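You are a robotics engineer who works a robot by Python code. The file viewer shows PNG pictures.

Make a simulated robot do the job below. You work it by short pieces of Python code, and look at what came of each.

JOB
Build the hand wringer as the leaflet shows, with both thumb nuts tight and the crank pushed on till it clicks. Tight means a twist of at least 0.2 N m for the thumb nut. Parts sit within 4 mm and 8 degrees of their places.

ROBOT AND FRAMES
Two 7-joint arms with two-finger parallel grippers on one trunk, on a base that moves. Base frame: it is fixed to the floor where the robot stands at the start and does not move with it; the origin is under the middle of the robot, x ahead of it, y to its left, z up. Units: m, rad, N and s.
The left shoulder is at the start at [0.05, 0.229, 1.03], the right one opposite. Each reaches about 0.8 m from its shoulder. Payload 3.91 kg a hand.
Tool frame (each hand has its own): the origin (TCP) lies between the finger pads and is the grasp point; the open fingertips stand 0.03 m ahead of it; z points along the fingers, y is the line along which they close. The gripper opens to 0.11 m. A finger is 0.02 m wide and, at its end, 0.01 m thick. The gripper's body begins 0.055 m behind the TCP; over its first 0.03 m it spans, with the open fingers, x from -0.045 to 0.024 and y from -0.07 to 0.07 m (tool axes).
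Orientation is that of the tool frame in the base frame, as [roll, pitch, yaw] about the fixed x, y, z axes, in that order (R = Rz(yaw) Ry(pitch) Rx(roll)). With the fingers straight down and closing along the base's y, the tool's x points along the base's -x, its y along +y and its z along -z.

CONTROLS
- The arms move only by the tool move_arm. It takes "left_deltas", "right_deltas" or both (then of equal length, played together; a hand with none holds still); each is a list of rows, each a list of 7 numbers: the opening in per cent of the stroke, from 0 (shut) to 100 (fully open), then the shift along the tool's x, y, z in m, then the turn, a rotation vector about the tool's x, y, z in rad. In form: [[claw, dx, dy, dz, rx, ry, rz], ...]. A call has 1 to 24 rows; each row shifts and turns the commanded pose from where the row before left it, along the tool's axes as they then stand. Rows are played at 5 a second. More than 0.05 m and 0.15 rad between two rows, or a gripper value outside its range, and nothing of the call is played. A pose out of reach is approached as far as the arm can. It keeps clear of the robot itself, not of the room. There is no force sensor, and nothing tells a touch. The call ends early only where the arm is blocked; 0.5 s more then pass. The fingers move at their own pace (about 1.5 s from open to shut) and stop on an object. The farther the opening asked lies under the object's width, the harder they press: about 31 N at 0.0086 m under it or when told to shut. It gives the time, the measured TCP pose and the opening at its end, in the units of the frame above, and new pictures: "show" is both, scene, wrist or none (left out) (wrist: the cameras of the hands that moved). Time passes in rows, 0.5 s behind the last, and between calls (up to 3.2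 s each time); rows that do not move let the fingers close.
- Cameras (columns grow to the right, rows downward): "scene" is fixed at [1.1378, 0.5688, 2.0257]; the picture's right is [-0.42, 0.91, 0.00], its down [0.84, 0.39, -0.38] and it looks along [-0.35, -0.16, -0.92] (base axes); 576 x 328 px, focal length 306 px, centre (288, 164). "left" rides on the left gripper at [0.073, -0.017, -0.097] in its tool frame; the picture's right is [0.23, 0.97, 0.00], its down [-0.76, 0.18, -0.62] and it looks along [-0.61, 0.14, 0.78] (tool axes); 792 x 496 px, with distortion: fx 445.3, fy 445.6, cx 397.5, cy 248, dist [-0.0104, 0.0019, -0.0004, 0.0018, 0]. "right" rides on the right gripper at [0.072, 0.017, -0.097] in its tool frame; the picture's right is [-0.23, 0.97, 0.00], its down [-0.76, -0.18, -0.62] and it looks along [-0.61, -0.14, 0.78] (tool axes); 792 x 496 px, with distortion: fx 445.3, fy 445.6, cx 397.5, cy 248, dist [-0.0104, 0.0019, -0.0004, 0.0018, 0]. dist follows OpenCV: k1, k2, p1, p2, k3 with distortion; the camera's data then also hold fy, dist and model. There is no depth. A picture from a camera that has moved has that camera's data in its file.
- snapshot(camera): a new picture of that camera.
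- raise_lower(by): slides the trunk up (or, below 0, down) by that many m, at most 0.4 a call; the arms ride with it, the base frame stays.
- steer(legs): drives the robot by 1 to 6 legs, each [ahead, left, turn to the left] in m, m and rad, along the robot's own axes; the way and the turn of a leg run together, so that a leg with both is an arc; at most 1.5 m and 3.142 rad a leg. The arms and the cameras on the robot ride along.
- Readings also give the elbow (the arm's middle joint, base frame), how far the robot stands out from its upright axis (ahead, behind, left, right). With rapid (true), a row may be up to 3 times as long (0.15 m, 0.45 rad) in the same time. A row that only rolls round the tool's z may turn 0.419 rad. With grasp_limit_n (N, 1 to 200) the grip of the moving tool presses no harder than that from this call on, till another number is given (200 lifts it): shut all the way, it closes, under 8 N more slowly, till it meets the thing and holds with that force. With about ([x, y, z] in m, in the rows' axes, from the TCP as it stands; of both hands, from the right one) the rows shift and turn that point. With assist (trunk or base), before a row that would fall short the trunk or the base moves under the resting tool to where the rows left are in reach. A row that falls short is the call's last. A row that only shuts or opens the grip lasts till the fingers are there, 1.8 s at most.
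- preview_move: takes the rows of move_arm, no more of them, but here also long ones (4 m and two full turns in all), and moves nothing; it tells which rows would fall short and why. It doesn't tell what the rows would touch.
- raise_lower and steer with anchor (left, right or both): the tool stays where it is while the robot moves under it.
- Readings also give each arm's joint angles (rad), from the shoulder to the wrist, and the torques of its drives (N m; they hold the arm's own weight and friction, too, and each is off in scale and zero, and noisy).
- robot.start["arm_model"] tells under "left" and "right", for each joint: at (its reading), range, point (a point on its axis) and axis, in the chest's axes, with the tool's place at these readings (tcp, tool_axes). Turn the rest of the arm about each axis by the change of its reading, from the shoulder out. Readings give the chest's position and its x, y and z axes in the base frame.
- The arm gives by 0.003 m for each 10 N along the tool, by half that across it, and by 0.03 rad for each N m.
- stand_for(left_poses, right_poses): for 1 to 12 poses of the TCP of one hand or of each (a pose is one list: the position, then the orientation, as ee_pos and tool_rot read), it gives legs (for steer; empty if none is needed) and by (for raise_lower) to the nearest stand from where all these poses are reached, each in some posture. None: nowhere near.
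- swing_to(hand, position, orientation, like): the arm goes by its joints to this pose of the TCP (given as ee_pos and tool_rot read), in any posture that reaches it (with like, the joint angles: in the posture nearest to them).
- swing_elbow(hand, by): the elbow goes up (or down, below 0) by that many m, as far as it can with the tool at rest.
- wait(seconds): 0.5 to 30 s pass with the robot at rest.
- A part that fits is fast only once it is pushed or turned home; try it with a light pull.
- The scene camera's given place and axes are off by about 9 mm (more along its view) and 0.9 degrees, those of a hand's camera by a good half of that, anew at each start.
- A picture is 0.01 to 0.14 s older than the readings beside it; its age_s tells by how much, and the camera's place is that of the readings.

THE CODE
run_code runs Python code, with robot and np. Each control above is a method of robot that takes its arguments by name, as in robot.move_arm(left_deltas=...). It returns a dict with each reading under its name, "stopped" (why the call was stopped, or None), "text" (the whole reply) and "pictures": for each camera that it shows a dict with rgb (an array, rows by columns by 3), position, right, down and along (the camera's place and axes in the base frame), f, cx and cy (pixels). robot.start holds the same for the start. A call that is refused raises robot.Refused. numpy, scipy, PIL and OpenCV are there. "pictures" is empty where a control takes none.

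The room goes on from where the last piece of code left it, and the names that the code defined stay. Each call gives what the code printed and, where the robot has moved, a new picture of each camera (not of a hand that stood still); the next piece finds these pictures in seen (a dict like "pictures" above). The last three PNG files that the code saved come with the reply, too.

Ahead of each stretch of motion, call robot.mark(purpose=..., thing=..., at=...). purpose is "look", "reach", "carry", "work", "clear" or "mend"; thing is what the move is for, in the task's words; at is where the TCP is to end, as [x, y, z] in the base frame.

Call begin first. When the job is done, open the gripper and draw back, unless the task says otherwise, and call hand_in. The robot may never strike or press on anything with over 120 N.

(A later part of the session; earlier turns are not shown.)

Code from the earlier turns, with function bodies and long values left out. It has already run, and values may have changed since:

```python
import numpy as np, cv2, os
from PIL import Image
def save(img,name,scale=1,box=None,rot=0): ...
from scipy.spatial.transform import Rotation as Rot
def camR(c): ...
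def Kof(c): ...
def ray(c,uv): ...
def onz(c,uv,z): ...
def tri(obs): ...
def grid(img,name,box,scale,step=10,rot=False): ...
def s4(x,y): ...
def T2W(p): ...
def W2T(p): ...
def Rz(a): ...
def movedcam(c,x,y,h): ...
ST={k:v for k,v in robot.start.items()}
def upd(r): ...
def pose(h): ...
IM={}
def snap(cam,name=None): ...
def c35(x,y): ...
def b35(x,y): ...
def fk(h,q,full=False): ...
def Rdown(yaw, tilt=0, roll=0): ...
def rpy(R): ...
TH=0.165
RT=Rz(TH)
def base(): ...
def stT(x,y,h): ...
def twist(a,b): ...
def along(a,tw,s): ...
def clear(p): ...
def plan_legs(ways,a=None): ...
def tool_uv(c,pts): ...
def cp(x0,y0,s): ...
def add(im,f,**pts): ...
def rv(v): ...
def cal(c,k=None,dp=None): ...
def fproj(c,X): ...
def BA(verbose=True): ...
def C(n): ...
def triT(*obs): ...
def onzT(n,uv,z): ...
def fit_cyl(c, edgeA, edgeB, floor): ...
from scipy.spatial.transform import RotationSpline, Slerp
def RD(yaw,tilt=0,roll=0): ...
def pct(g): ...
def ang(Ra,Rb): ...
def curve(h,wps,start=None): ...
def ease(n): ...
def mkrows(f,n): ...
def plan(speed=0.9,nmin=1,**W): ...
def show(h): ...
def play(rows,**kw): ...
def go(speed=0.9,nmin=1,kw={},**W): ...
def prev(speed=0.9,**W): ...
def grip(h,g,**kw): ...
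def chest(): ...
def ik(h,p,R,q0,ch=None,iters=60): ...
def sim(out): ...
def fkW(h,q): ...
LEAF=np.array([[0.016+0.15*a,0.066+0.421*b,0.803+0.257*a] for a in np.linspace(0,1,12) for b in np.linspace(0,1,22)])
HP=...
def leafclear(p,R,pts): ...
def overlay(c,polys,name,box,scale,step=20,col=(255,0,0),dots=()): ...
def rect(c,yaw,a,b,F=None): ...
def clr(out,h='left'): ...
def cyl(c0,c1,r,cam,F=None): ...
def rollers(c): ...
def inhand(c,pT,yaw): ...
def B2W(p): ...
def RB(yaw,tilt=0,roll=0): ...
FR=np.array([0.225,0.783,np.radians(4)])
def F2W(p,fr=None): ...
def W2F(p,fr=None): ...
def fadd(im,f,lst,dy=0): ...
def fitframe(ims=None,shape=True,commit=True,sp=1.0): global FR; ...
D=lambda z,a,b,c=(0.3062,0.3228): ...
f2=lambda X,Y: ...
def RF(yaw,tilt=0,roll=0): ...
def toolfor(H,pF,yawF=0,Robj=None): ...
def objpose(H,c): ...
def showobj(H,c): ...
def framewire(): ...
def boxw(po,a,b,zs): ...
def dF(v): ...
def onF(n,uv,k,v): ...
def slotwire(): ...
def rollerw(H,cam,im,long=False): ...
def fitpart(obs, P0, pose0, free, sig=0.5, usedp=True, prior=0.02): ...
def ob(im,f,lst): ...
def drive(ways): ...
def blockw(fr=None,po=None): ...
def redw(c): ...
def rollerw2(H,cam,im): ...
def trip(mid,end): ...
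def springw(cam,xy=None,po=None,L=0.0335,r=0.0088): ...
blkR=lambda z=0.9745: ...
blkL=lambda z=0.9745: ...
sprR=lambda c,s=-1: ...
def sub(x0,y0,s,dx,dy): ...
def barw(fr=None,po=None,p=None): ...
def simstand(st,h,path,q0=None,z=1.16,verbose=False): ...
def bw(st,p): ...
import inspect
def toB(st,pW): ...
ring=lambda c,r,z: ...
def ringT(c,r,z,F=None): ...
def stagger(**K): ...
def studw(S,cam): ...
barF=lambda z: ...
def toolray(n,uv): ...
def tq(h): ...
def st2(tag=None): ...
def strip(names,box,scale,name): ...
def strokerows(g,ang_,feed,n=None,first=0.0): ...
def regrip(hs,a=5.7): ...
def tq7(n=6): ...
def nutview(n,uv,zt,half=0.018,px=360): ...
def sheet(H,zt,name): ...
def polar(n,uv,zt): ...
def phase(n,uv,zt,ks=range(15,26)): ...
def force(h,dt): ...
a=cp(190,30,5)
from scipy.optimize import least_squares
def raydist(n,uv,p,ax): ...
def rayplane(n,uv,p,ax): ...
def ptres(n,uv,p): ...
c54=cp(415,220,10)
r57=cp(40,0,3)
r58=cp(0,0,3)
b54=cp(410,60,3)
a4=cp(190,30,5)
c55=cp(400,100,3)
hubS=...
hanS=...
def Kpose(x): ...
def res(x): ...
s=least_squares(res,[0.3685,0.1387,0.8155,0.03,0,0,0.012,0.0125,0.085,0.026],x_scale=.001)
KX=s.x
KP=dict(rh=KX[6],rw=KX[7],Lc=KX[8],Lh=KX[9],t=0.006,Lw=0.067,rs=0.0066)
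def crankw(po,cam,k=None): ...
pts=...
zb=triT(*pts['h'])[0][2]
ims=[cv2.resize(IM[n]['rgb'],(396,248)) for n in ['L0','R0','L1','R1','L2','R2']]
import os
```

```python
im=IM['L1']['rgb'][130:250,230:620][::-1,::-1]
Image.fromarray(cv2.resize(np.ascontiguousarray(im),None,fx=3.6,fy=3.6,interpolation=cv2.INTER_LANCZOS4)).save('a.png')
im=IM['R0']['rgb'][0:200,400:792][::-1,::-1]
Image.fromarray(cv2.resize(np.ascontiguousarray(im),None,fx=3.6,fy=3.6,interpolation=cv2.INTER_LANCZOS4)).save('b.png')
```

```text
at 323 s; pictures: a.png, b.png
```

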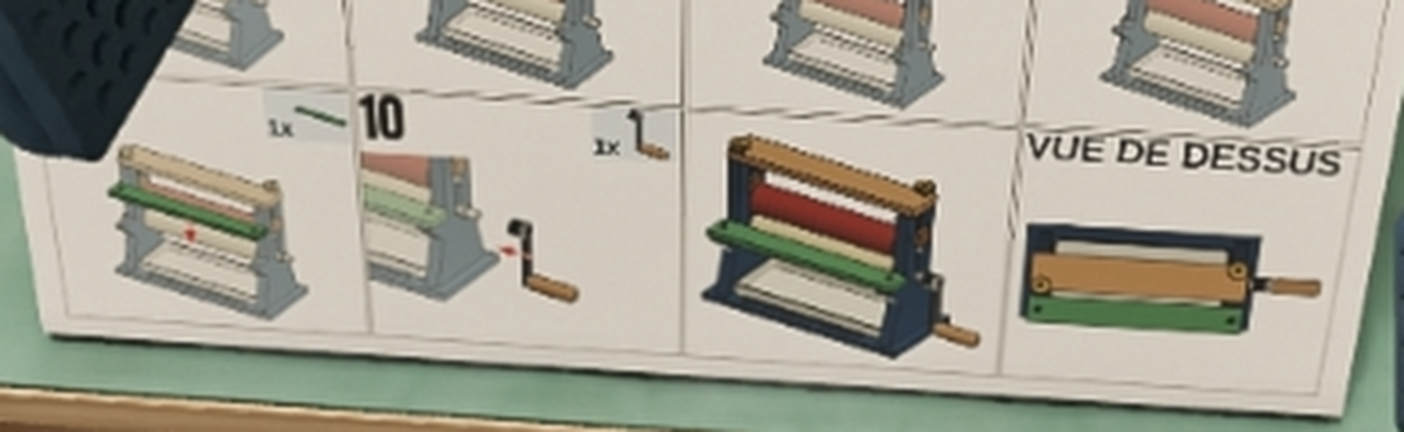

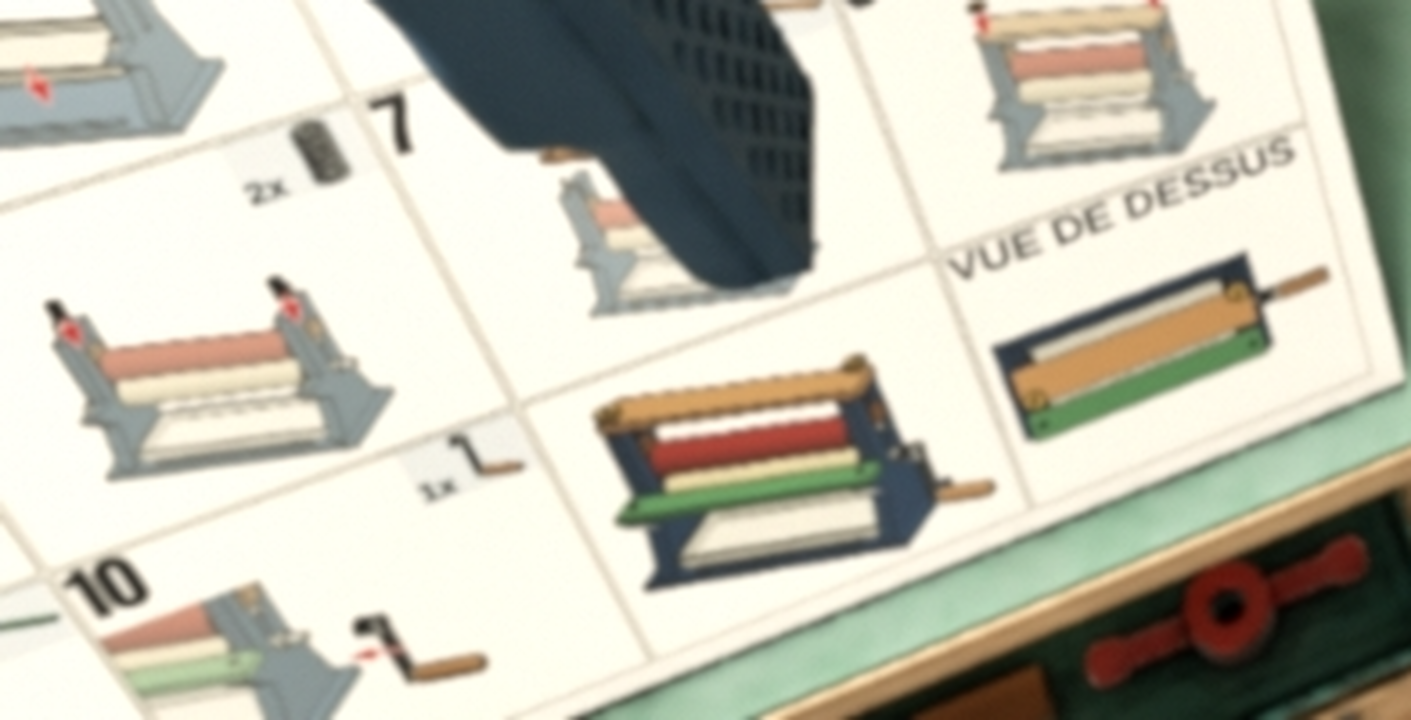

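```python
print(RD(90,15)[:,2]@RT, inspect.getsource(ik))
BC=np.array([0.4037,0.2878]);BY=1.75
Kp,KR=Kpose(KX);hg=W2T(Kp+KR@[-0.047,KP['Lc'],0]);print(hg)
res_=[]
for x in (0.50,0.55,0.60,0.65):
  for hd in (90,100,110,120):
    st=stT(x,-0.34,np.radians(hd));o=[]
    home=(bw(st,[0.42,0.15,1.17]),Rdown(st[2],0,0))
    for z in (1.16,):
        pb=[home,(T2W([BC[0],BC[1]-0.02,0.97]),RD(91.75,12)),(T2W([BC[0],BC[1]-0.005,0.836]),RD(91.75,12))]
        pc=[home,(T2W([hg[0]+0.02,hg[1],0.95]),RD(170)),(T2W([hg[0],hg[1],0.836]),RD(181.2))]
        print(x,hd,z,simstand(st,'left',pb,z=z),simstand(st,'left',pc,z=z))
```

```text
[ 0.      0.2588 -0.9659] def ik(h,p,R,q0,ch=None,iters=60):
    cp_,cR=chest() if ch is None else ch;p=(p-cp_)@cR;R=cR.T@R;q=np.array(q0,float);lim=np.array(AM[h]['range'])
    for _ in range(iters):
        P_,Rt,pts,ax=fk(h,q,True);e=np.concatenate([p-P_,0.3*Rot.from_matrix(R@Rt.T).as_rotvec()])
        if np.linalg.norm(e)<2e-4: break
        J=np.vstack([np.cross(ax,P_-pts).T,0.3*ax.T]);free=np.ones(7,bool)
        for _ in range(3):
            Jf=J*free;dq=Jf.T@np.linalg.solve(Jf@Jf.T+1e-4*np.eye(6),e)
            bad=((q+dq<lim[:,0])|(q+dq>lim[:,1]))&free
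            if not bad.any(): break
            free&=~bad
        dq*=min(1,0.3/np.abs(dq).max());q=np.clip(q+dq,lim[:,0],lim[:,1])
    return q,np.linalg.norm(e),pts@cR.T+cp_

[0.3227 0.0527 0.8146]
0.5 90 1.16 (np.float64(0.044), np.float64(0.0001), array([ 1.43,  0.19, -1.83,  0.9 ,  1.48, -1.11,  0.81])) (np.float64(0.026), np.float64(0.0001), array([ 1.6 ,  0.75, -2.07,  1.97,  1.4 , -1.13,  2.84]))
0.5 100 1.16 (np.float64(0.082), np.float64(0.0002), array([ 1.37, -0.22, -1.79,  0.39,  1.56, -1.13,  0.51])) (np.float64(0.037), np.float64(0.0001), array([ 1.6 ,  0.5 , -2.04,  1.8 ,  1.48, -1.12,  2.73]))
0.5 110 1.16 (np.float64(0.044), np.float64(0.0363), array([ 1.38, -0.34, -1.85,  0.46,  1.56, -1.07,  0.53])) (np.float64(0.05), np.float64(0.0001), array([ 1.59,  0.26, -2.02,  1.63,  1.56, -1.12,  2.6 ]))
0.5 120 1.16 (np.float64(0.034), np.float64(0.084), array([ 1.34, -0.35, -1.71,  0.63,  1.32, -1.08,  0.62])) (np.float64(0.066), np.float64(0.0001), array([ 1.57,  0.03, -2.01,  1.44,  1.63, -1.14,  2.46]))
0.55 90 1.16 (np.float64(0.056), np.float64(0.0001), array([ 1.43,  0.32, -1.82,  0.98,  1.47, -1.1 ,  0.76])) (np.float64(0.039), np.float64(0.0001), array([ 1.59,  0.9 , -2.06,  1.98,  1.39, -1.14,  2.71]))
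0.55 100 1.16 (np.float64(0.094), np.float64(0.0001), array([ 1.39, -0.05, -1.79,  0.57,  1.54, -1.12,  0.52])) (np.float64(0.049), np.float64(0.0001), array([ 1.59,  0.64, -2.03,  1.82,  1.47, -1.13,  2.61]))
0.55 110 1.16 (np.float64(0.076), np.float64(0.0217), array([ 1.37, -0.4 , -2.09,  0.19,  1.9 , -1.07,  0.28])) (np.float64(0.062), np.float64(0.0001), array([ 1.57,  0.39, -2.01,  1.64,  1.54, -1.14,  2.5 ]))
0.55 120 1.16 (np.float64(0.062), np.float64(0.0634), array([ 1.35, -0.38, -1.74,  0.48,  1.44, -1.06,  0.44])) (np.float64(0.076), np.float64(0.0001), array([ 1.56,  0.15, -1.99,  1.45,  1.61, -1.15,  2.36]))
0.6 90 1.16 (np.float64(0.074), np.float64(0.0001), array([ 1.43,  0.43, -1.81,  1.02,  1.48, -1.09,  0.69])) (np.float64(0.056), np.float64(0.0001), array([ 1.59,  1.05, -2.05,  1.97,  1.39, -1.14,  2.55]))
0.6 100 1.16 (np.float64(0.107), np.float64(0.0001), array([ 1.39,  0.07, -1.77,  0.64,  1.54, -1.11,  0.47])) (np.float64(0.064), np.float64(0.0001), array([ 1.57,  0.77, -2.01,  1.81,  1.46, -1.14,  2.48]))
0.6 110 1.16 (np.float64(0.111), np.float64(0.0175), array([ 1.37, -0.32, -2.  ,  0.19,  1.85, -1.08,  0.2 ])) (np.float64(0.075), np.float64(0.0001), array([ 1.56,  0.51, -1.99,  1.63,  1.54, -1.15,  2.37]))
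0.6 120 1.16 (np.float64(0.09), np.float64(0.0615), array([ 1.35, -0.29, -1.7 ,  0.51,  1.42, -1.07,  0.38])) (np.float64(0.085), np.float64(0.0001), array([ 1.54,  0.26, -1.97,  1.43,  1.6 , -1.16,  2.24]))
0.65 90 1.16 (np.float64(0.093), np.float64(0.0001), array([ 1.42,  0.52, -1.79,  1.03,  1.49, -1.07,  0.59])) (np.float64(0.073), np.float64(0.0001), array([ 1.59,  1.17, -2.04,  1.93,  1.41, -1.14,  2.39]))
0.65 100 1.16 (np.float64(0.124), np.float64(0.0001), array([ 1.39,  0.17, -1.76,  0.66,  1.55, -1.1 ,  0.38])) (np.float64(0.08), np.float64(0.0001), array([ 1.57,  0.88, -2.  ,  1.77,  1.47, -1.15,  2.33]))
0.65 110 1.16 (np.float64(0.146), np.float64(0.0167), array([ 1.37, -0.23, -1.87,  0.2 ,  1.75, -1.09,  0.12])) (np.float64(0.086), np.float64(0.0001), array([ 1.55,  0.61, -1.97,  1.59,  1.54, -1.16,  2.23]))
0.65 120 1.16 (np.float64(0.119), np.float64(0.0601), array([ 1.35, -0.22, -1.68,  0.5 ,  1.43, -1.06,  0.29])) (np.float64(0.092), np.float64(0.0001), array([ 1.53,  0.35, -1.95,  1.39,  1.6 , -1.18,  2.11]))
at 323 s; pictures: none, as the robot has not moved
```

```python
def RH(yawW,pitch=0):
    y=yawW;p=np.radians(pitch);z=np.array([np.cos(y)*np.cos(p),np.sin(y)*np.cos(p),-np.sin(p)]);x=np.array([np.sin(y),-np.cos(y),0]);return np.stack([x,np.cross(z,x),z],1)
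def Rax(ax,deg): return Rot.from_rotvec(np.array(ax,float)/np.linalg.norm(ax)*np.radians(deg)).as_matrix()
def simseq(st,h,path,q0,z=1.16,names=None):
    ch=(np.array([st[0],st[1],z]),Rz(st[2]));q=np.array(q0,float)
    for k,((pa,Ra),(pb,Rb_)) in enumerate(zip(path[:-1],path[1:])):
        sl=Slerp([0,1],Rot.from_matrix([Ra,Rb_]));m=[];E=[];j6=[];dq=[]
        for s in np.linspace(0,1,12):
            p=pa+(pb-pa)*s;R=sl(s).as_matrix();q1,e,pts=ik(h,p,R,q,ch);dq.append(np.abs(q1-q).max());q=q1;m.append(leafclear(p,R,pts));E.append(e);j6.append(abs(q[5]))
        print('  %-10s'%(names[k] if names else k),'tcpB',toB(st,p).round(2),'elB',toB(st,pts[3]).round(2),'q',q.round(2),'err %.3f leaf %.3f minj6 %.2f dq %.2f'%(max(E),min(m),min(j6),max(dq[1:])))
    return q
stP=stT(0.62,-0.34,np.radians(92));stA=stT(-0.37,0.76,np.radians(4.3));st0=base()
q=simseq(st0,'right',[pose('right'),(pose('right')[0]+[0,0,0.05],pose('right')[1]),(bw(st0,[0.46,-0.2,1.17]),Rdown(st0[2]+np.radians(70),0,0))],ST['right_joint angles'])
hb=lambda st,y,p=0:RH(st[2]+np.radians(y),p)
q=simseq(stP,'right',[(bw(stP,[0.46,-0.2,1.17]),Rdown(stP[2]+np.radians(70),0,0)),(bw(stP,[0.46,-0.12,1.08]),hb(stP,0,30)),(bw(stP,[0.46,-0.05,1.02]),hb(stP,0)),(bw(stP,[0.54,-0.05,1.02]),hb(stP,0)),(bw(stP,[0.54,-0.24,1.18]),hb(stP,0))],q,names=['mid','pre','handover','carry'])
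yF=TH+FR[2]
Rins=Rax(dF([1,0,0]),25)@RF(90);print('ins z',Rins[:,2]@np.stack([dF([1,0,0]),dF([0,1,0]),[0,0,1]],1))
q1=simseq(stA,'right',[(bw(stA,[0.54,-0.24,1.18]),hb(stA,0)),(F2W([-0.14,-0.06,1.1]),RH(yF)),(F2W([-0.09,-0.06,0.96]),RH(yF)),(F2W([-0.085,-0.06,0.929]),RH(yF)),(F2W([-0.135,-0.06,0.929]),RH(yF))],q,names=['front','hover','place','back'])
q2=simseq(stA,'right',[(F2W([-0.135,-0.06,0.929]),RH(yF)),(F2W([-0.17,-0.03,1.1]),RH(yF+np.radians(20))),(F2W([-0.11,0.0,1.12]),RH(yF+np.radians(25))),(F2W([-0.1,-0.2,1.1]),Rax(dF([0,1,0]),45)@RH(yF+np.radians(25))),(F2W([0,-0.215,0.94]),Rins),(F2W([0,-0.18,0.937]),Rins)],q1,names=['pre','hand2','mid','pre-ins','ins'])
```

```text
0          tcpB [ 0.59 -0.14  1.14] elB [ 0.34 -0.29  1.26] q [ 1.92  0.26 -1.69  0.86  1.85 -1.77  1.21] err 0.000 leaf 0.111 minj6 1.68 dq 0.01
  1          tcpB [ 0.46 -0.2   1.17] elB [ 0.28 -0.42  1.26] q [ 1.97  0.71 -1.49  1.58  1.89 -1.9  -0.28] err 0.000 leaf 0.098 minj6 1.77 dq 0.14
  mid        tcpB [ 0.46 -0.12  1.08] elB [ 0.29 -0.42  1.22] q [ 1.83  0.72 -1.77  2.36  0.64 -1.53  0.16] err 0.000 leaf 0.511 minj6 1.52 dq 0.16
  pre        tcpB [ 0.46 -0.05  1.02] elB [ 0.35 -0.31  1.15] q [ 1.58  0.31 -2.11  2.19 -0.16 -1.91  0.46] err 0.000 leaf 0.440 minj6 1.53 dq 0.09
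  handover   tcpB [ 0.54 -0.05  1.02] elB [ 0.35 -0.32  1.16] q [ 1.61  0.34 -2.09  1.95 -0.13 -1.63  0.48] err 0.000 leaf 0.435 minj6 1.63 dq 0.03
  carry      tcpB [ 0.54 -0.24  1.18] elB [ 0.2  -0.49  1.24] q [ 2.11  1.07 -2.11  2.24  0.06 -1.1   0.22] err 0.000 leaf 0.435 minj6 1.10 dq 0.07
ins z [ 0.      0.4226 -0.9063]
  front      tcpB [ 0.45 -0.08  1.1 ] elB [ 0.33 -0.35  1.22] q [ 1.81  0.46 -2.04  2.4   0.02 -1.88  0.42] err 0.000 leaf 0.089 minj6 1.10 dq 0.07
  hover      tcpB [ 0.5  -0.08  0.96] elB [ 0.34 -0.32  1.14] q [ 1.54  0.36 -2.27  2.03 -0.26 -1.76  0.62] err 0.000 leaf 0.122 minj6 1.76 dq 0.04
  place      tcpB [ 0.5  -0.08  0.93] elB [ 0.34 -0.32  1.12] q [ 1.47  0.34 -2.3   1.94 -0.3  -1.75  0.66] err 0.000 leaf 0.112 minj6 1.75 dq 0.01
  back       tcpB [ 0.45 -0.08  0.93] elB [ 0.34 -0.31  1.11] q [ 1.43  0.32 -2.33  2.08 -0.34 -1.91  0.64] err 0.000 leaf 0.112 minj6 1.75 dq 0.02
  pre        tcpB [ 0.42 -0.05  1.1 ] elB [ 0.31 -0.38  1.23] q [ 1.88  0.54 -2.15  2.49 -0.18 -1.57  0.46] err 0.007 leaf 0.115 minj6 1.57 dq 0.06
  hand2      tcpB [ 0.48 -0.02  1.12] elB [ 0.31 -0.38  1.24] q [ 1.9   0.57 -2.06  2.3  -0.13 -1.26  0.43] err 0.007 leaf 0.194 minj6 1.26 dq 0.03
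  mid        tcpB [ 0.49 -0.22  1.1 ] elB [ 0.14 -0.5   1.28] q [ 2.58  1.11 -2.54  2.14  1.58 -0.52 -0.76] err 0.000 leaf 0.091 minj6 0.45 dq 0.30
  pre-ins    tcpB [ 0.59 -0.24  0.94] elB [ 0.31 -0.39  1.21] q [ 1.8   0.6  -2.23  1.07  2.48 -1.12 -1.44] err 0.000 leaf -0.011 minj6 0.52 dq 0.15
  ins        tcpB [ 0.59 -0.21  0.94] elB [ 0.32 -0.38  1.21] q [ 1.8   0.55 -2.23  1.1   2.48 -1.07 -1.37] err 0.000 leaf 0.017 minj6 1.07 dq 0.01
at 323 s; pictures: none, as the robot has not moved
```

```python
def insR(beta=25,delta=0): return Rax(dF([0,1,0]),delta)@Rax(dF([1,0,0]),beta)@RF(90)
print(insR(25,12)[:,2]@np.stack([dF([1,0,0]),dF([0,1,0]),[0,0,1]],1))
def insP(R,y): return F2W([0,y,0.919])-0.02*R[:,2]
qn=[1.9,0.55,-1.8,1.3,2.0,-1.5,-0.7]
for z in(1.16,1.26):
  for (x,y,hd) in((-0.345,0.74,4),(-0.345,0.82,4),(-0.345,0.82,15),(-0.345,0.90,15),(-0.345,0.90,25),(-0.345,0.74,15)):
    st=stT(x,y,np.radians(hd));o=[]
    for dl in(0,12):
        R=insR(25,dl)
        o.append(simstand(st,'right',[(insP(R,-0.20)+[0,0,0.05],R),(insP(R,-0.20),R),(insP(R,-0.17),R)],q0=qn,z=z))
    RL_=Rax(dF([1,0,0]),-25)@RF(-90)
    ol=simstand(st,'left',[(F2W([0,0.2,1.05]),RL_),(F2W([0,0.17,0.945]),RL_)],z=z)
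    print(z,x,y,hd,[(float(a),float(b),c.tolist()) for a,b,c in o],'L',float(ol[1]))
```

```text
[-0.1884  0.4226 -0.8865]
1.16 -0.345 0.74 4 [(0.007, 0.0001, [1.58, 0.67, -1.76, 1.26, 2.03, -1.18, -1.1]), (0.009, 0.0001, [1.56, 0.53, -1.75, 0.98, 2.15, -1.42, -1.16])] L 0.0001
1.16 -0.345 0.82 4 [(0.006, 0.0001, [1.58, 0.8, -1.77, 1.22, 2.07, -1.25, -1.27]), (0.009, 0.0001, [1.56, 0.65, -1.77, 0.94, 2.16, -1.49, -1.31])] L 0.0
1.16 -0.345 0.82 15 [(0.008, 0.0002, [1.65, 1.15, -1.84, 1.44, 2.04, -1.2, -1.21]), (0.013, 0.0001, [1.61, 1.02, -1.83, 1.22, 2.16, -1.41, -1.23])] L 0.0001
1.16 -0.345 0.9 15 [(0.007, 0.0001, [1.66, 1.25, -1.86, 1.33, 2.09, -1.29, -1.42]), (0.013, 0.0001, [1.62, 1.1, -1.85, 1.09, 2.17, -1.51, -1.42])] L 0.0
1.16 -0.345 0.9 25 [(0.005, 0.0001, [1.78, 1.56, -1.94, 1.46, 2.03, -1.31, -1.4]), (0.013, 0.0001, [1.73, 1.42, -1.94, 1.26, 2.13, -1.5, -1.4])] L 0.0001
1.16 -0.345 0.74 15 [(0.01, 0.0001, [1.63, 1.0, -1.82, 1.49, 2.0, -1.12, -1.03]), (0.013, 0.0001, [1.6, 0.89, -1.8, 1.27, 2.14, -1.34, -1.07])] L 0.0
1.26 -0.345 0.74 4 [(0.018, 0.0001, [1.4, 0.6, -1.79, 1.13, 2.01, -1.04, -1.22]), (0.028, 0.0001, [1.38, 0.45, -1.77, 0.82, 2.14, -1.3, -1.3])] L 0.0
1.26 -0.345 0.82 4 [(0.017, 0.0001, [1.4, 0.73, -1.79, 1.1, 2.07, -1.1, -1.39]), (0.029, 0.0001, [1.37, 0.56, -1.78, 0.78, 2.16, -1.37, -1.45])] L 0.0
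1.26 -0.345 0.82 15 [(0.02, 0.0001, [1.44, 1.07, -1.88, 1.33, 2.08, -1.0, -1.35]), (0.034, 0.0001, [1.41, 0.93, -1.85, 1.09, 2.19, -1.25, -1.38])] L 0.0
1.26 -0.345 0.9 15 [(0.02, 0.0001, [1.44, 1.16, -1.9, 1.21, 2.17, -1.08, -1.57]), (0.033, 0.0001, [1.4, 1.01, -1.87, 0.95, 2.23, -1.34, -1.57])] L 0.0001
1.26 -0.345 0.9 25 [(0.02, 0.0002, [1.52, 1.45, -2.03, 1.35, 2.19, -1.03, -1.59]), (0.037, 0.0001, [1.45, 1.31, -1.98, 1.13, 2.27, -1.27, -1.58])] L 0.0107
1.26 -0.345 0.74 15 [(0.02, 0.0001, [1.44, 0.93, -1.86, 1.38, 2.0, -0.94, -1.14]), (0.036, 0.0001, [1.4, 0.81, -1.82, 1.14, 2.14, -1.18, -1.21])] L 0.0
at 323 s; pictures: none, as the robot has not moved
```

```python
cR=IM['R57'];cL=C('L57');p,R=cR['tp'],cR['tR'];Ft=lambda v:p+R@np.array(v,float)
wr=Ft([0,0,-0.19]);el=T2W([0.547,-0.001,1.143]);fa=(el-wr)/np.linalg.norm(el-wr);j6=np.cross(fa,R[:,2]);j6/=np.linalg.norm(j6)
I_=lambda v:np.array(v,float)
pl=cyl(wr-0.03*j6,wr+0.03*j6,0.035,cL,I_)+cyl(wr+0.04*fa,wr+0.12*fa,0.035,cL,I_)
pl+=[np.array([Ft([x,y,z]) for x,y in((.024,.07),(.024,-.07),(-.045,-.07),(-.045,.07),(.024,.07))]) for z in(-.055,-.085)]
overlay('L57',pl,'a.png',(0,0,340,330),3,dots=[Ft([0.072,0.017,-0.097])])
```

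```text
at 323 s; pictures: a.png
```

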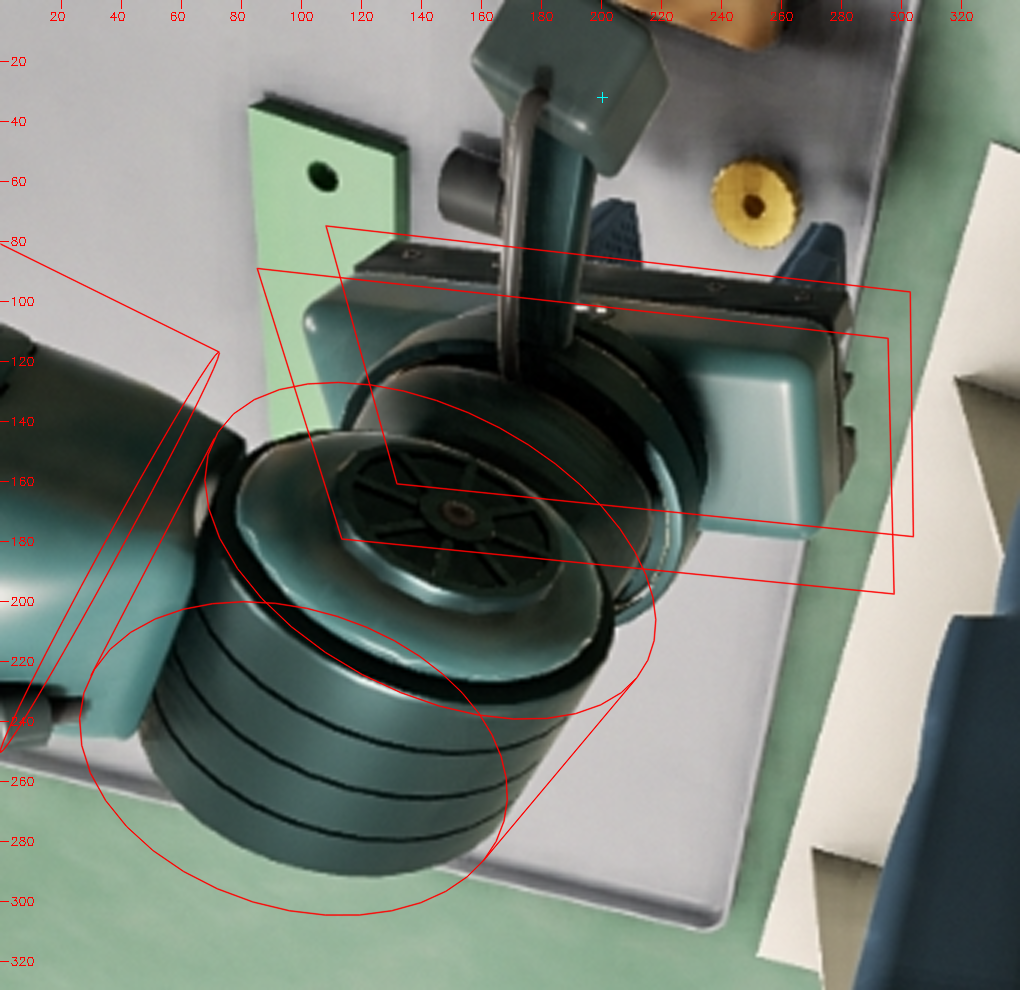

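```python
robot.mark(purpose='clear',thing='thumb nuts',at=list(B2W([0.46,-0.2,1.17])))
play({h:[[pct(0.042),0,0,0,0,0,0]] for h in('left','right')})
pL,RL=pose('left');pR,RR=pose('right')
W=dict(left=[(pL+[0,0,0.035],RL,pct(0.045)),(B2W([0.44,0.14,1.17]),RB(0),pct(0.064))],
       right=[(pR+[0,0,0.035],RR,pct(0.042)),(B2W([0.46,-0.2,1.17]),RB(70),pct(0.042))])
out=prev(**W);print(clr(out,'right'))
go(**W)
snap('left','L80');snap('right','R80')
```

```text
left T [0.1835 0.912  1.088 ] z [-0.003 -0.003 -1.   ] x [ 0.312  0.95  -0.004] gap 0.0419 elbowT [-0.04   1.106  1.23 ] q [1.822, 0.438, -1.606, 1.271, 1.772, -1.705, -1.119] tq [14.1, 0.26, 5.74, -0.81, 0.0, 0.13, 0.0]
right T [0.2476 0.6457 1.0868] z [-0.001 -0.001 -1.   ] x [-0.863  0.506  0.   ] gap 0.0419 elbowT [0.014 0.456 1.24 ] q [1.85, 0.316, -1.714, 0.995, 1.824, -1.672, 1.274] tq [16.55, 1.12, 4.64, -0.83, 0.08, -0.12, 0.12]
16 rows: every row is in reach
[0.111 0.113 0.116 0.119 0.122 0.124 0.126 0.128 0.129 0.129 0.127 0.125 0.122 0.117 0.113 0.109 0.107]
left T [0.0808 0.9129 1.1693] z [ 0.003 -0.    -1.   ] x [-0.998 -0.067 -0.003] gap 0.0638 elbowT [-0.096  1.146  1.296] q [2.114, 0.609, -1.672, 1.648, 2.03, -1.744, 1.052] tq [11.27, -1.39, 5.34, -2.66, 0.1, 0.03, -0.07]
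right T [0.1224 0.5738 1.1693] z [ 0.002  0.005 -1.   ] x [-0.277 -0.961 -0.005] gap 0.0419 elbowT [-0.051  0.34   1.269] q [2.021, 0.726, -1.567, 1.609, 1.93, -1.848, -0.283] tq [11.53, -1.77, 5.17, -1.66, 0.04, -0.19, 0.04]
at 327 s; pictures: scene, right, left
```

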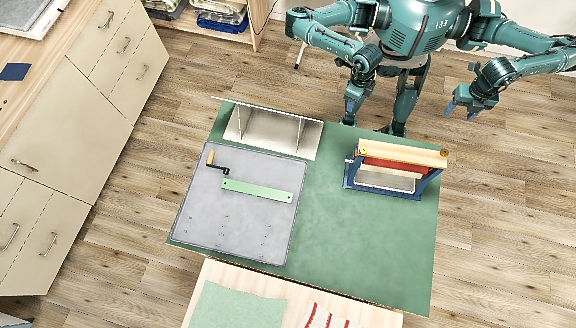

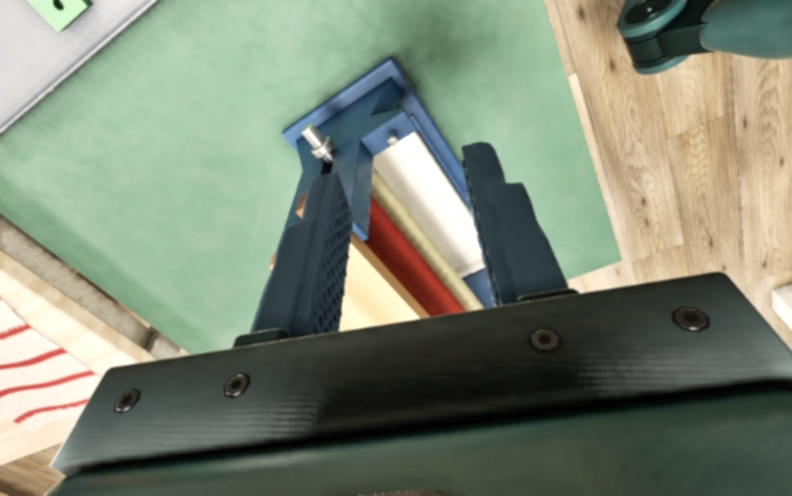

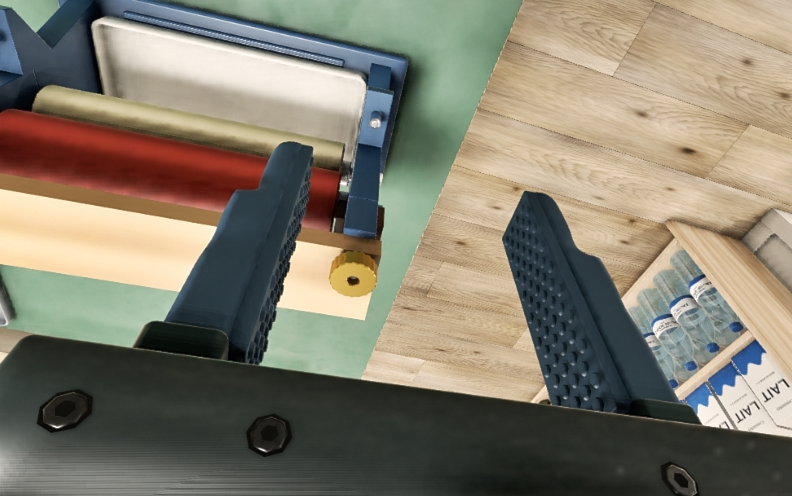

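```python
mid=stT(-0.33,-0.31,np.radians(30));end=stT(0.61,-0.345,np.radians(92))
plan_legs([mid,end])
robot.mark(purpose='reach',thing='green board',at=list(T2W([BC[0],BC[1],0.836])))
trip(mid,end)
snap('left','L81');snap('right','R81');show('left');show('right')
BW=dict(a=0.02165,b=0.15,t=0.010,hy=0.135,r=0.005)
def boardw(po,k=BW):
    p,R=po;F=lambda v:p+R@np.array(v,float)
    W_=[np.array([F([sx*k['a'],sy*k['b'],z]) for sx,sy in((1,1),(1,-1),(-1,-1),(-1,1),(1,1))]) for z in(0,-k['t'])]
    return W_+[ringT((0,s*k['hy']),k['r'],0,F) for s in(1,-1)]
# board frame: origin on top face centre, X_b = -x', Y_b = -y'
Bpo=(T2W([BC[0]-0.0004,BC[1],0.8131]),RT@Rz(np.radians(180+BY)))
overlay('L81',boardw(Bpo),'a.png',(300,0,700,330),3)
```

```text
leg [-0.292 -1.02   0.455] clear table/cab [0.348 0.55 ]
leg [ 0.447 -0.881  1.082] clear table/cab [0.345 0.402]
leg [-0.292 -1.02   0.455] clear table/cab [0.348 0.55 ]
at [-0.3334 -0.2945] 29.7 clock 336.4
leg [ 0.437 -0.892  1.088] clear table/cab [0.345 0.407]
at [ 0.6198 -0.3487] 93.0 clock 344.7
left T [0.457  0.083  1.1697] z [ 0.     0.003 -1.   ] x [ 0.045 -0.999 -0.003] gap 0.0638 elbowT [ 0.22  -0.091  1.299] q [2.114, 0.607, -1.67, 1.648, 2.03, -1.744, 1.051] tq [11.68, -0.79, 5.64, -2.26, 0.05, 0.15, -0.01]
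right T [0.7971 0.1166 1.1699] z [-0.005  0.002 -1.   ] x [ 0.954 -0.299 -0.005] gap 0.0419 elbowT [ 1.03  -0.053  1.267] q [2.021, 0.726, -1.567, 1.609, 1.93, -1.85, -0.281] tq [12.37, -1.17, 5.32, -1.0, 0.01, -0.09, -0.02]
at 345 s; pictures: scene, right, left, a.png
```

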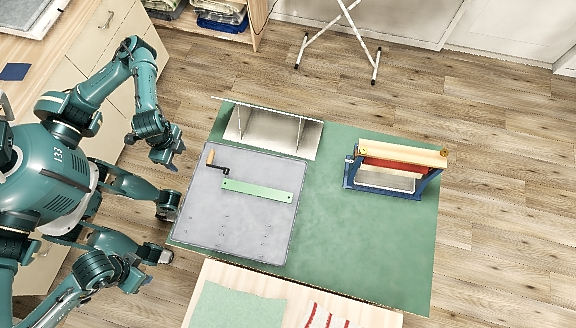

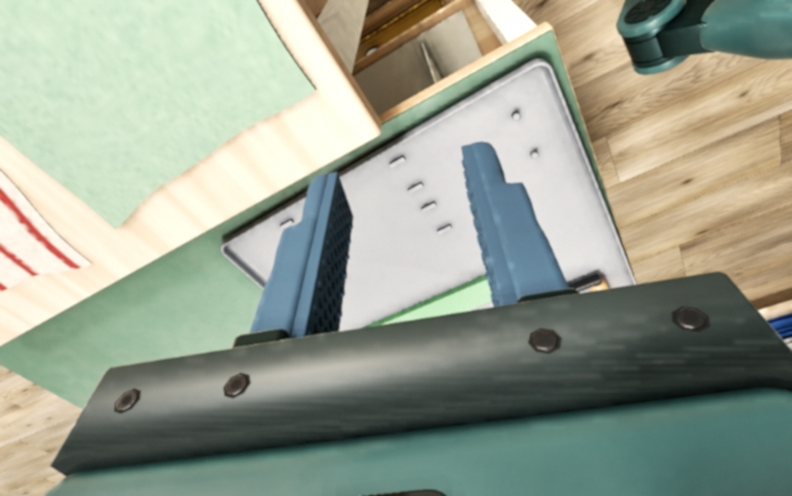

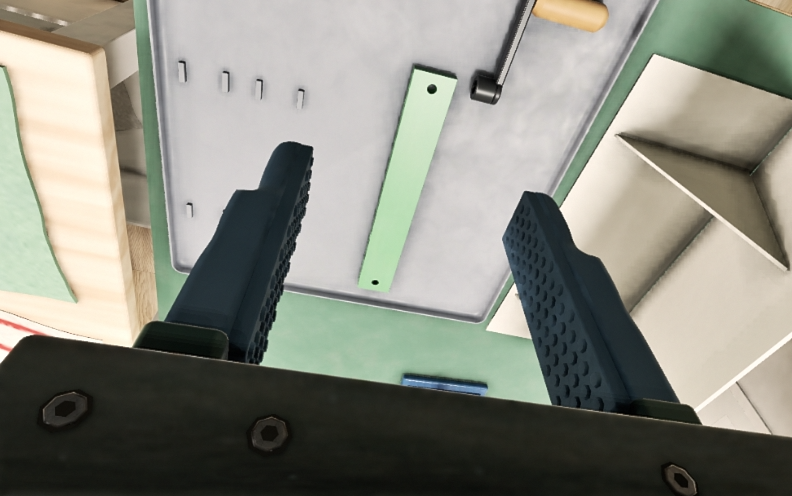

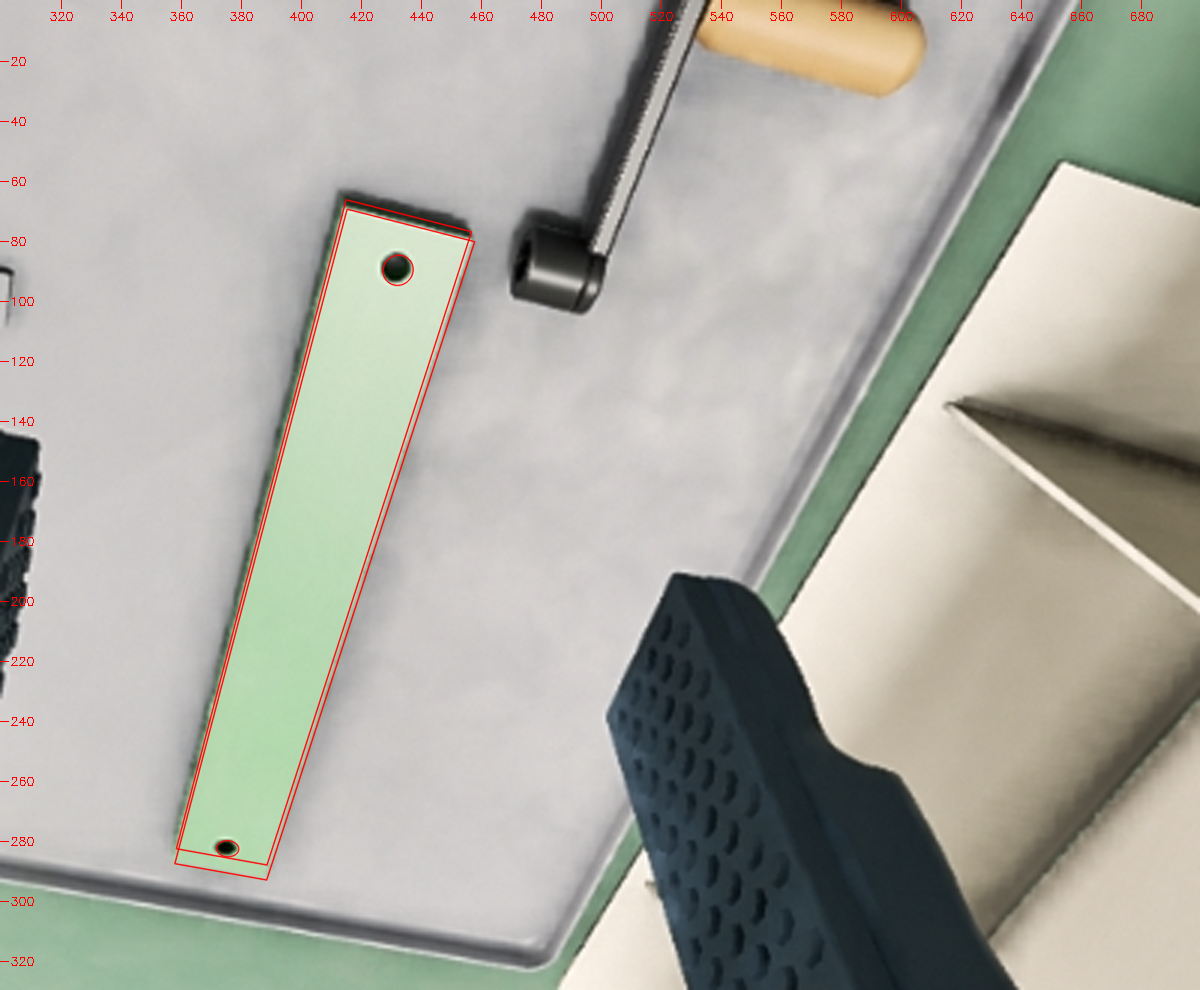

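```python
RBg=RD(90+BY,9);tip=T2W([BC[0]-0.0004,BC[1],0.8058]);PBg=tip-0.03*RBg[:,2]
b_=base()
Bh=(B2W([0.57,0.03,1.02]),Rz(b_[2]))     # board pose at the hand-over
def pinch(po,back=0.0,psi=20):
    p,R=po;yaw=np.arctan2(R[1,0],R[0,0]);Rr=R@Rz(yaw).T@RH(yaw+np.radians(psi))
    return p+R@[-BW['a']-0.003,-0.068,-0.005]-back*Rr[:,2],Rr
Ppre,Rpin=pinch(Bh,0.065)
W=dict(left=[(PBg+T2W([0.01,-0.04,0.14])-T2W([0,0,0]),RBg,pct(0.064)),(PBg+[0,0,0.035],RBg,pct(0.064))],
       right=[(B2W([0.47,-0.15,1.10]),RH(b_[2]+np.radians(5),45),pct(0.04)),(Ppre,Rpin,pct(0.036))])
out=prev(**W);sim(out);print(clr(out,'left'))
prev(left=W['left']+[(PBg,RBg,pct(0.06))]);
```

```text
14 rows: every row is in reach
left 0 tcp [0.457 0.083 1.17 ] wr [0.457 0.082 1.36 ] el [ 0.219 -0.09   1.298] q [ 2.11  0.61 -1.67  1.65  2.03 -1.75  1.05] 0.0
left 3 tcp [0.442 0.138 1.12 ] wr [0.442 0.13  1.31 ] el [ 0.223 -0.073  1.273] q [ 2.01  0.59 -1.73  1.54  1.89 -1.64  0.92] 0.0
left 6 tcp [0.426 0.195 1.054] wr [0.427 0.176 1.243] el [ 0.233 -0.054  1.241] q [ 1.87  0.55 -1.79  1.39  1.76 -1.49  0.8 ] 0.0
left 9 tcp [0.414 0.24  0.982] wr [0.415 0.211 1.17 ] el [ 0.248 -0.037  1.204] q [ 1.73  0.49 -1.83  1.23  1.67 -1.33  0.71] 0.0
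left 12 tcp [0.406 0.273 0.903] wr [0.407 0.244 1.091] el [ 0.279 -0.02   1.157] q [ 1.57  0.38 -1.85  0.97  1.65 -1.2   0.58] 0.0
left 14 tcp [0.403 0.283 0.87 ] wr [0.404 0.253 1.058] el [ 0.295 -0.016  1.136] q [ 1.5   0.33 -1.85  0.84  1.65 -1.16  0.51] 0.0
right 0 tcp [0.797 0.117 1.17 ] wr [0.798 0.116 1.36 ] el [ 1.027 -0.056  1.27 ] q [ 2.02  0.72 -1.57  1.61  1.93 -1.85 -0.27] 0.0
right 3 tcp [0.782 0.121 1.146] wr [0.783 0.065 1.327] el [ 1.045 -0.066  1.26 ] q [ 2.01  0.79 -1.57  1.87  1.68 -1.64 -0.29] 0.0
right 6 tcp [0.756 0.127 1.113] wr [0.768 0.011 1.263] el [ 1.057 -0.07   1.243] q [ 1.95  0.84 -1.64  2.16  1.27 -1.42 -0.24] 0.0
right 9 tcp [0.722 0.132 1.075] wr [ 0.76  -0.027  1.173] el [ 1.057 -0.06   1.206] q [ 1.79  0.85 -1.76  2.34  0.61 -1.27 -0.01] 0.0001
right 12 tcp [0.675 0.136 1.033] wr [ 0.741 -0.04   1.061] el [ 1.031 -0.036  1.139] q [ 1.5   0.74 -1.9   2.29 -0.21 -1.27  0.23] 0.0001
right 14 tcp [0.655 0.138 1.015] wr [ 0.729 -0.037  1.015] el [ 1.014 -0.028  1.111] q [ 1.39  0.67 -1.95  2.2  -0.5  -1.28  0.31] 0.0
[0.235 0.229 0.217 0.206 0.194 0.18  0.167 0.155 0.143 0.132 0.123 0.115 0.11  0.109 0.11 ]
10 rows: every row is in reach
at 345 s; pictures: scene
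```

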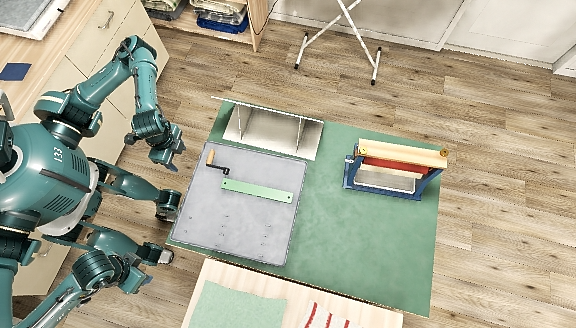

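```python
go(**W)
snap('left','L82');snap('right','R82')
overlay('L82',boardw(Bpo),'a.png',(150,0,650,400),2.4)
```

```text
left T [0.4021 0.2839 0.8708] z [-0.008  0.156 -0.988] x [ 0.031 -0.987 -0.156] gap 0.0638 elbowT [ 0.296 -0.015  1.133] q [1.478, 0.318, -1.815, 0.822, 1.614, -1.173, 0.504] tq [16.75, 0.65, 4.06, -0.52, -0.01, 0.24, 0.03]
right T [0.6542 0.1373 1.0153] z [-0.394  0.919 -0.001] x [ 0.919  0.394 -0.   ] gap 0.0361 elbowT [ 1.015 -0.03   1.108] q [1.368, 0.684, -1.922, 2.197, -0.51, -1.262, 0.291] tq [11.47, 0.36, 5.24, 2.54, -0.78, -0.42, -0.06]
at 348 s; pictures: scene, right, left, a.png
```

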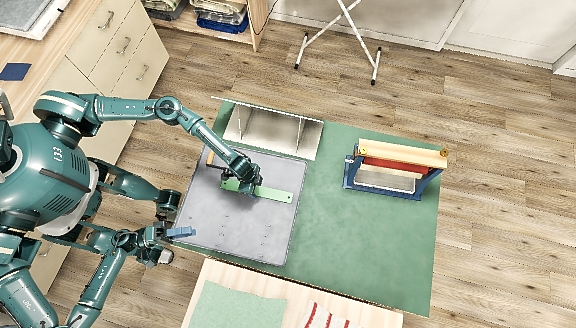

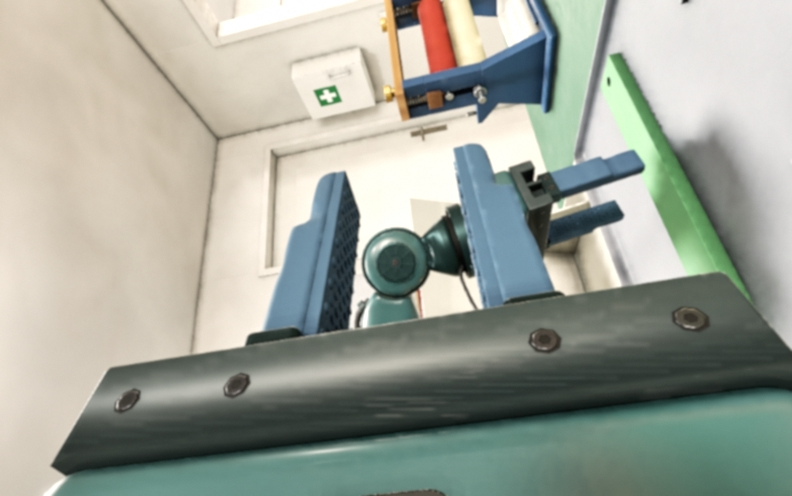

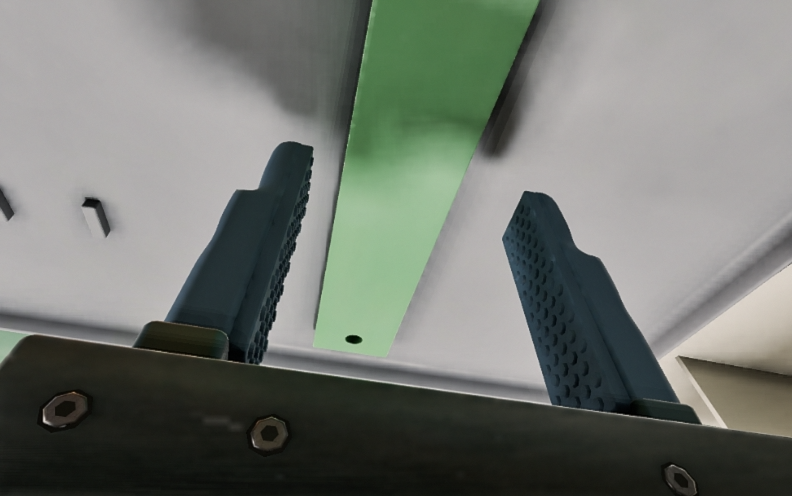

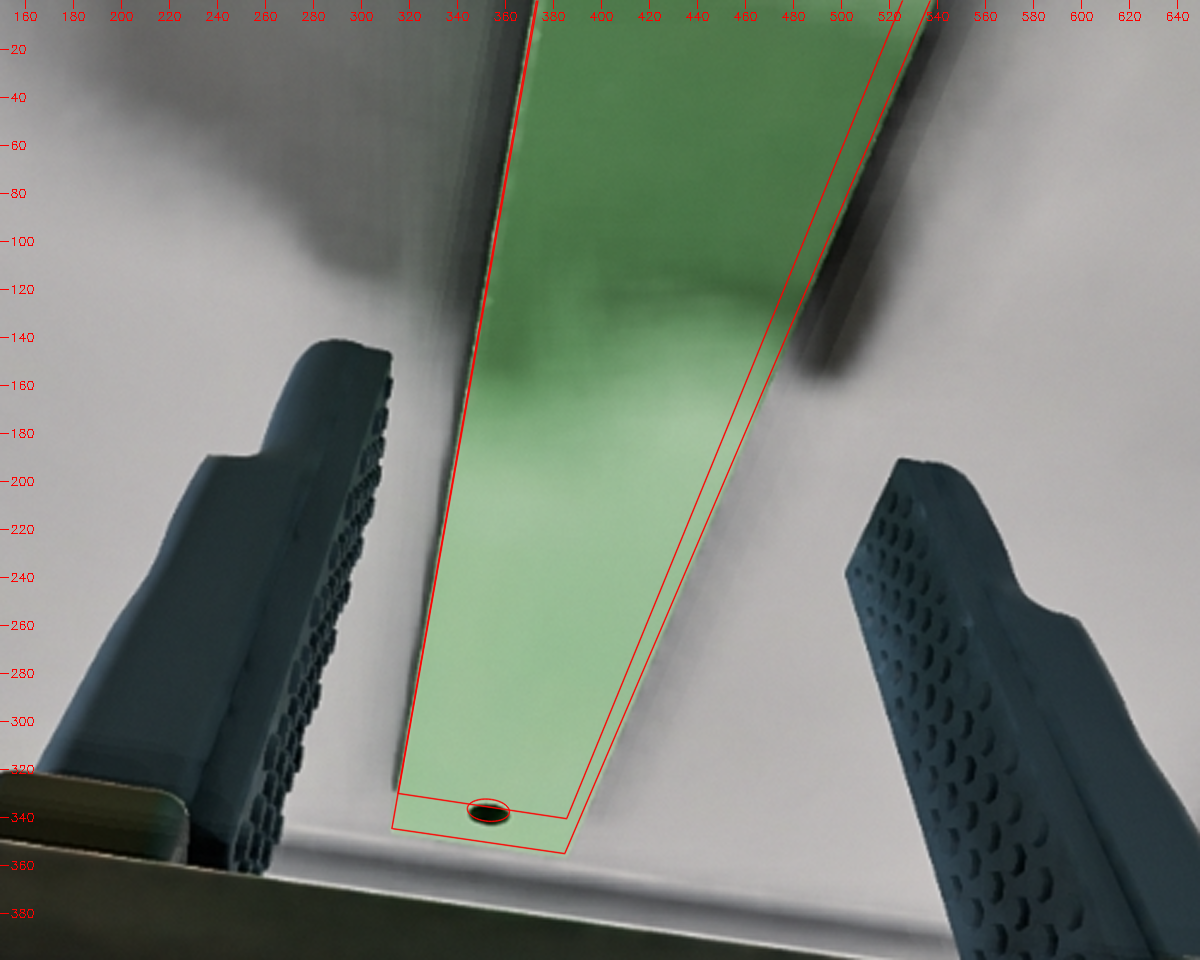

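```python
go(speed=0.45,left=[(PBg,RBg,pct(0.056))])
grip('left',0)
snap('left','L83');snap('right','R83')
overlay('L83',boardw(Bpo),'a.png',(150,0,650,420),2.4)
grid(IM['R83']['rgb'],'b.png',(360,0,720,280),3.5,step=20)
```

```text
left T [0.4043 0.2829 0.8363] z [-0.005  0.16  -0.987] x [ 0.029 -0.987 -0.16 ] gap 0.056 elbowT [ 0.305 -0.015  1.115] q [1.435, 0.286, -1.862, 0.77, 1.639, -1.107, 0.489] tq [14.4, 0.39, 3.63, -0.58, -0.05, 0.19, -0.01]
left T [0.4043 0.2828 0.8364] z [-0.004  0.157 -0.988] x [ 0.029 -0.987 -0.157] gap 0.043 elbowT [ 0.303 -0.015  1.116] q [1.436, 0.288, -1.862, 0.773, 1.641, -1.107, 0.489] tq [16.15, 0.38, 3.83, -0.87, 0.02, 0.21, -0.04]
at 350 s; pictures: scene, left, a.png, b.png
```

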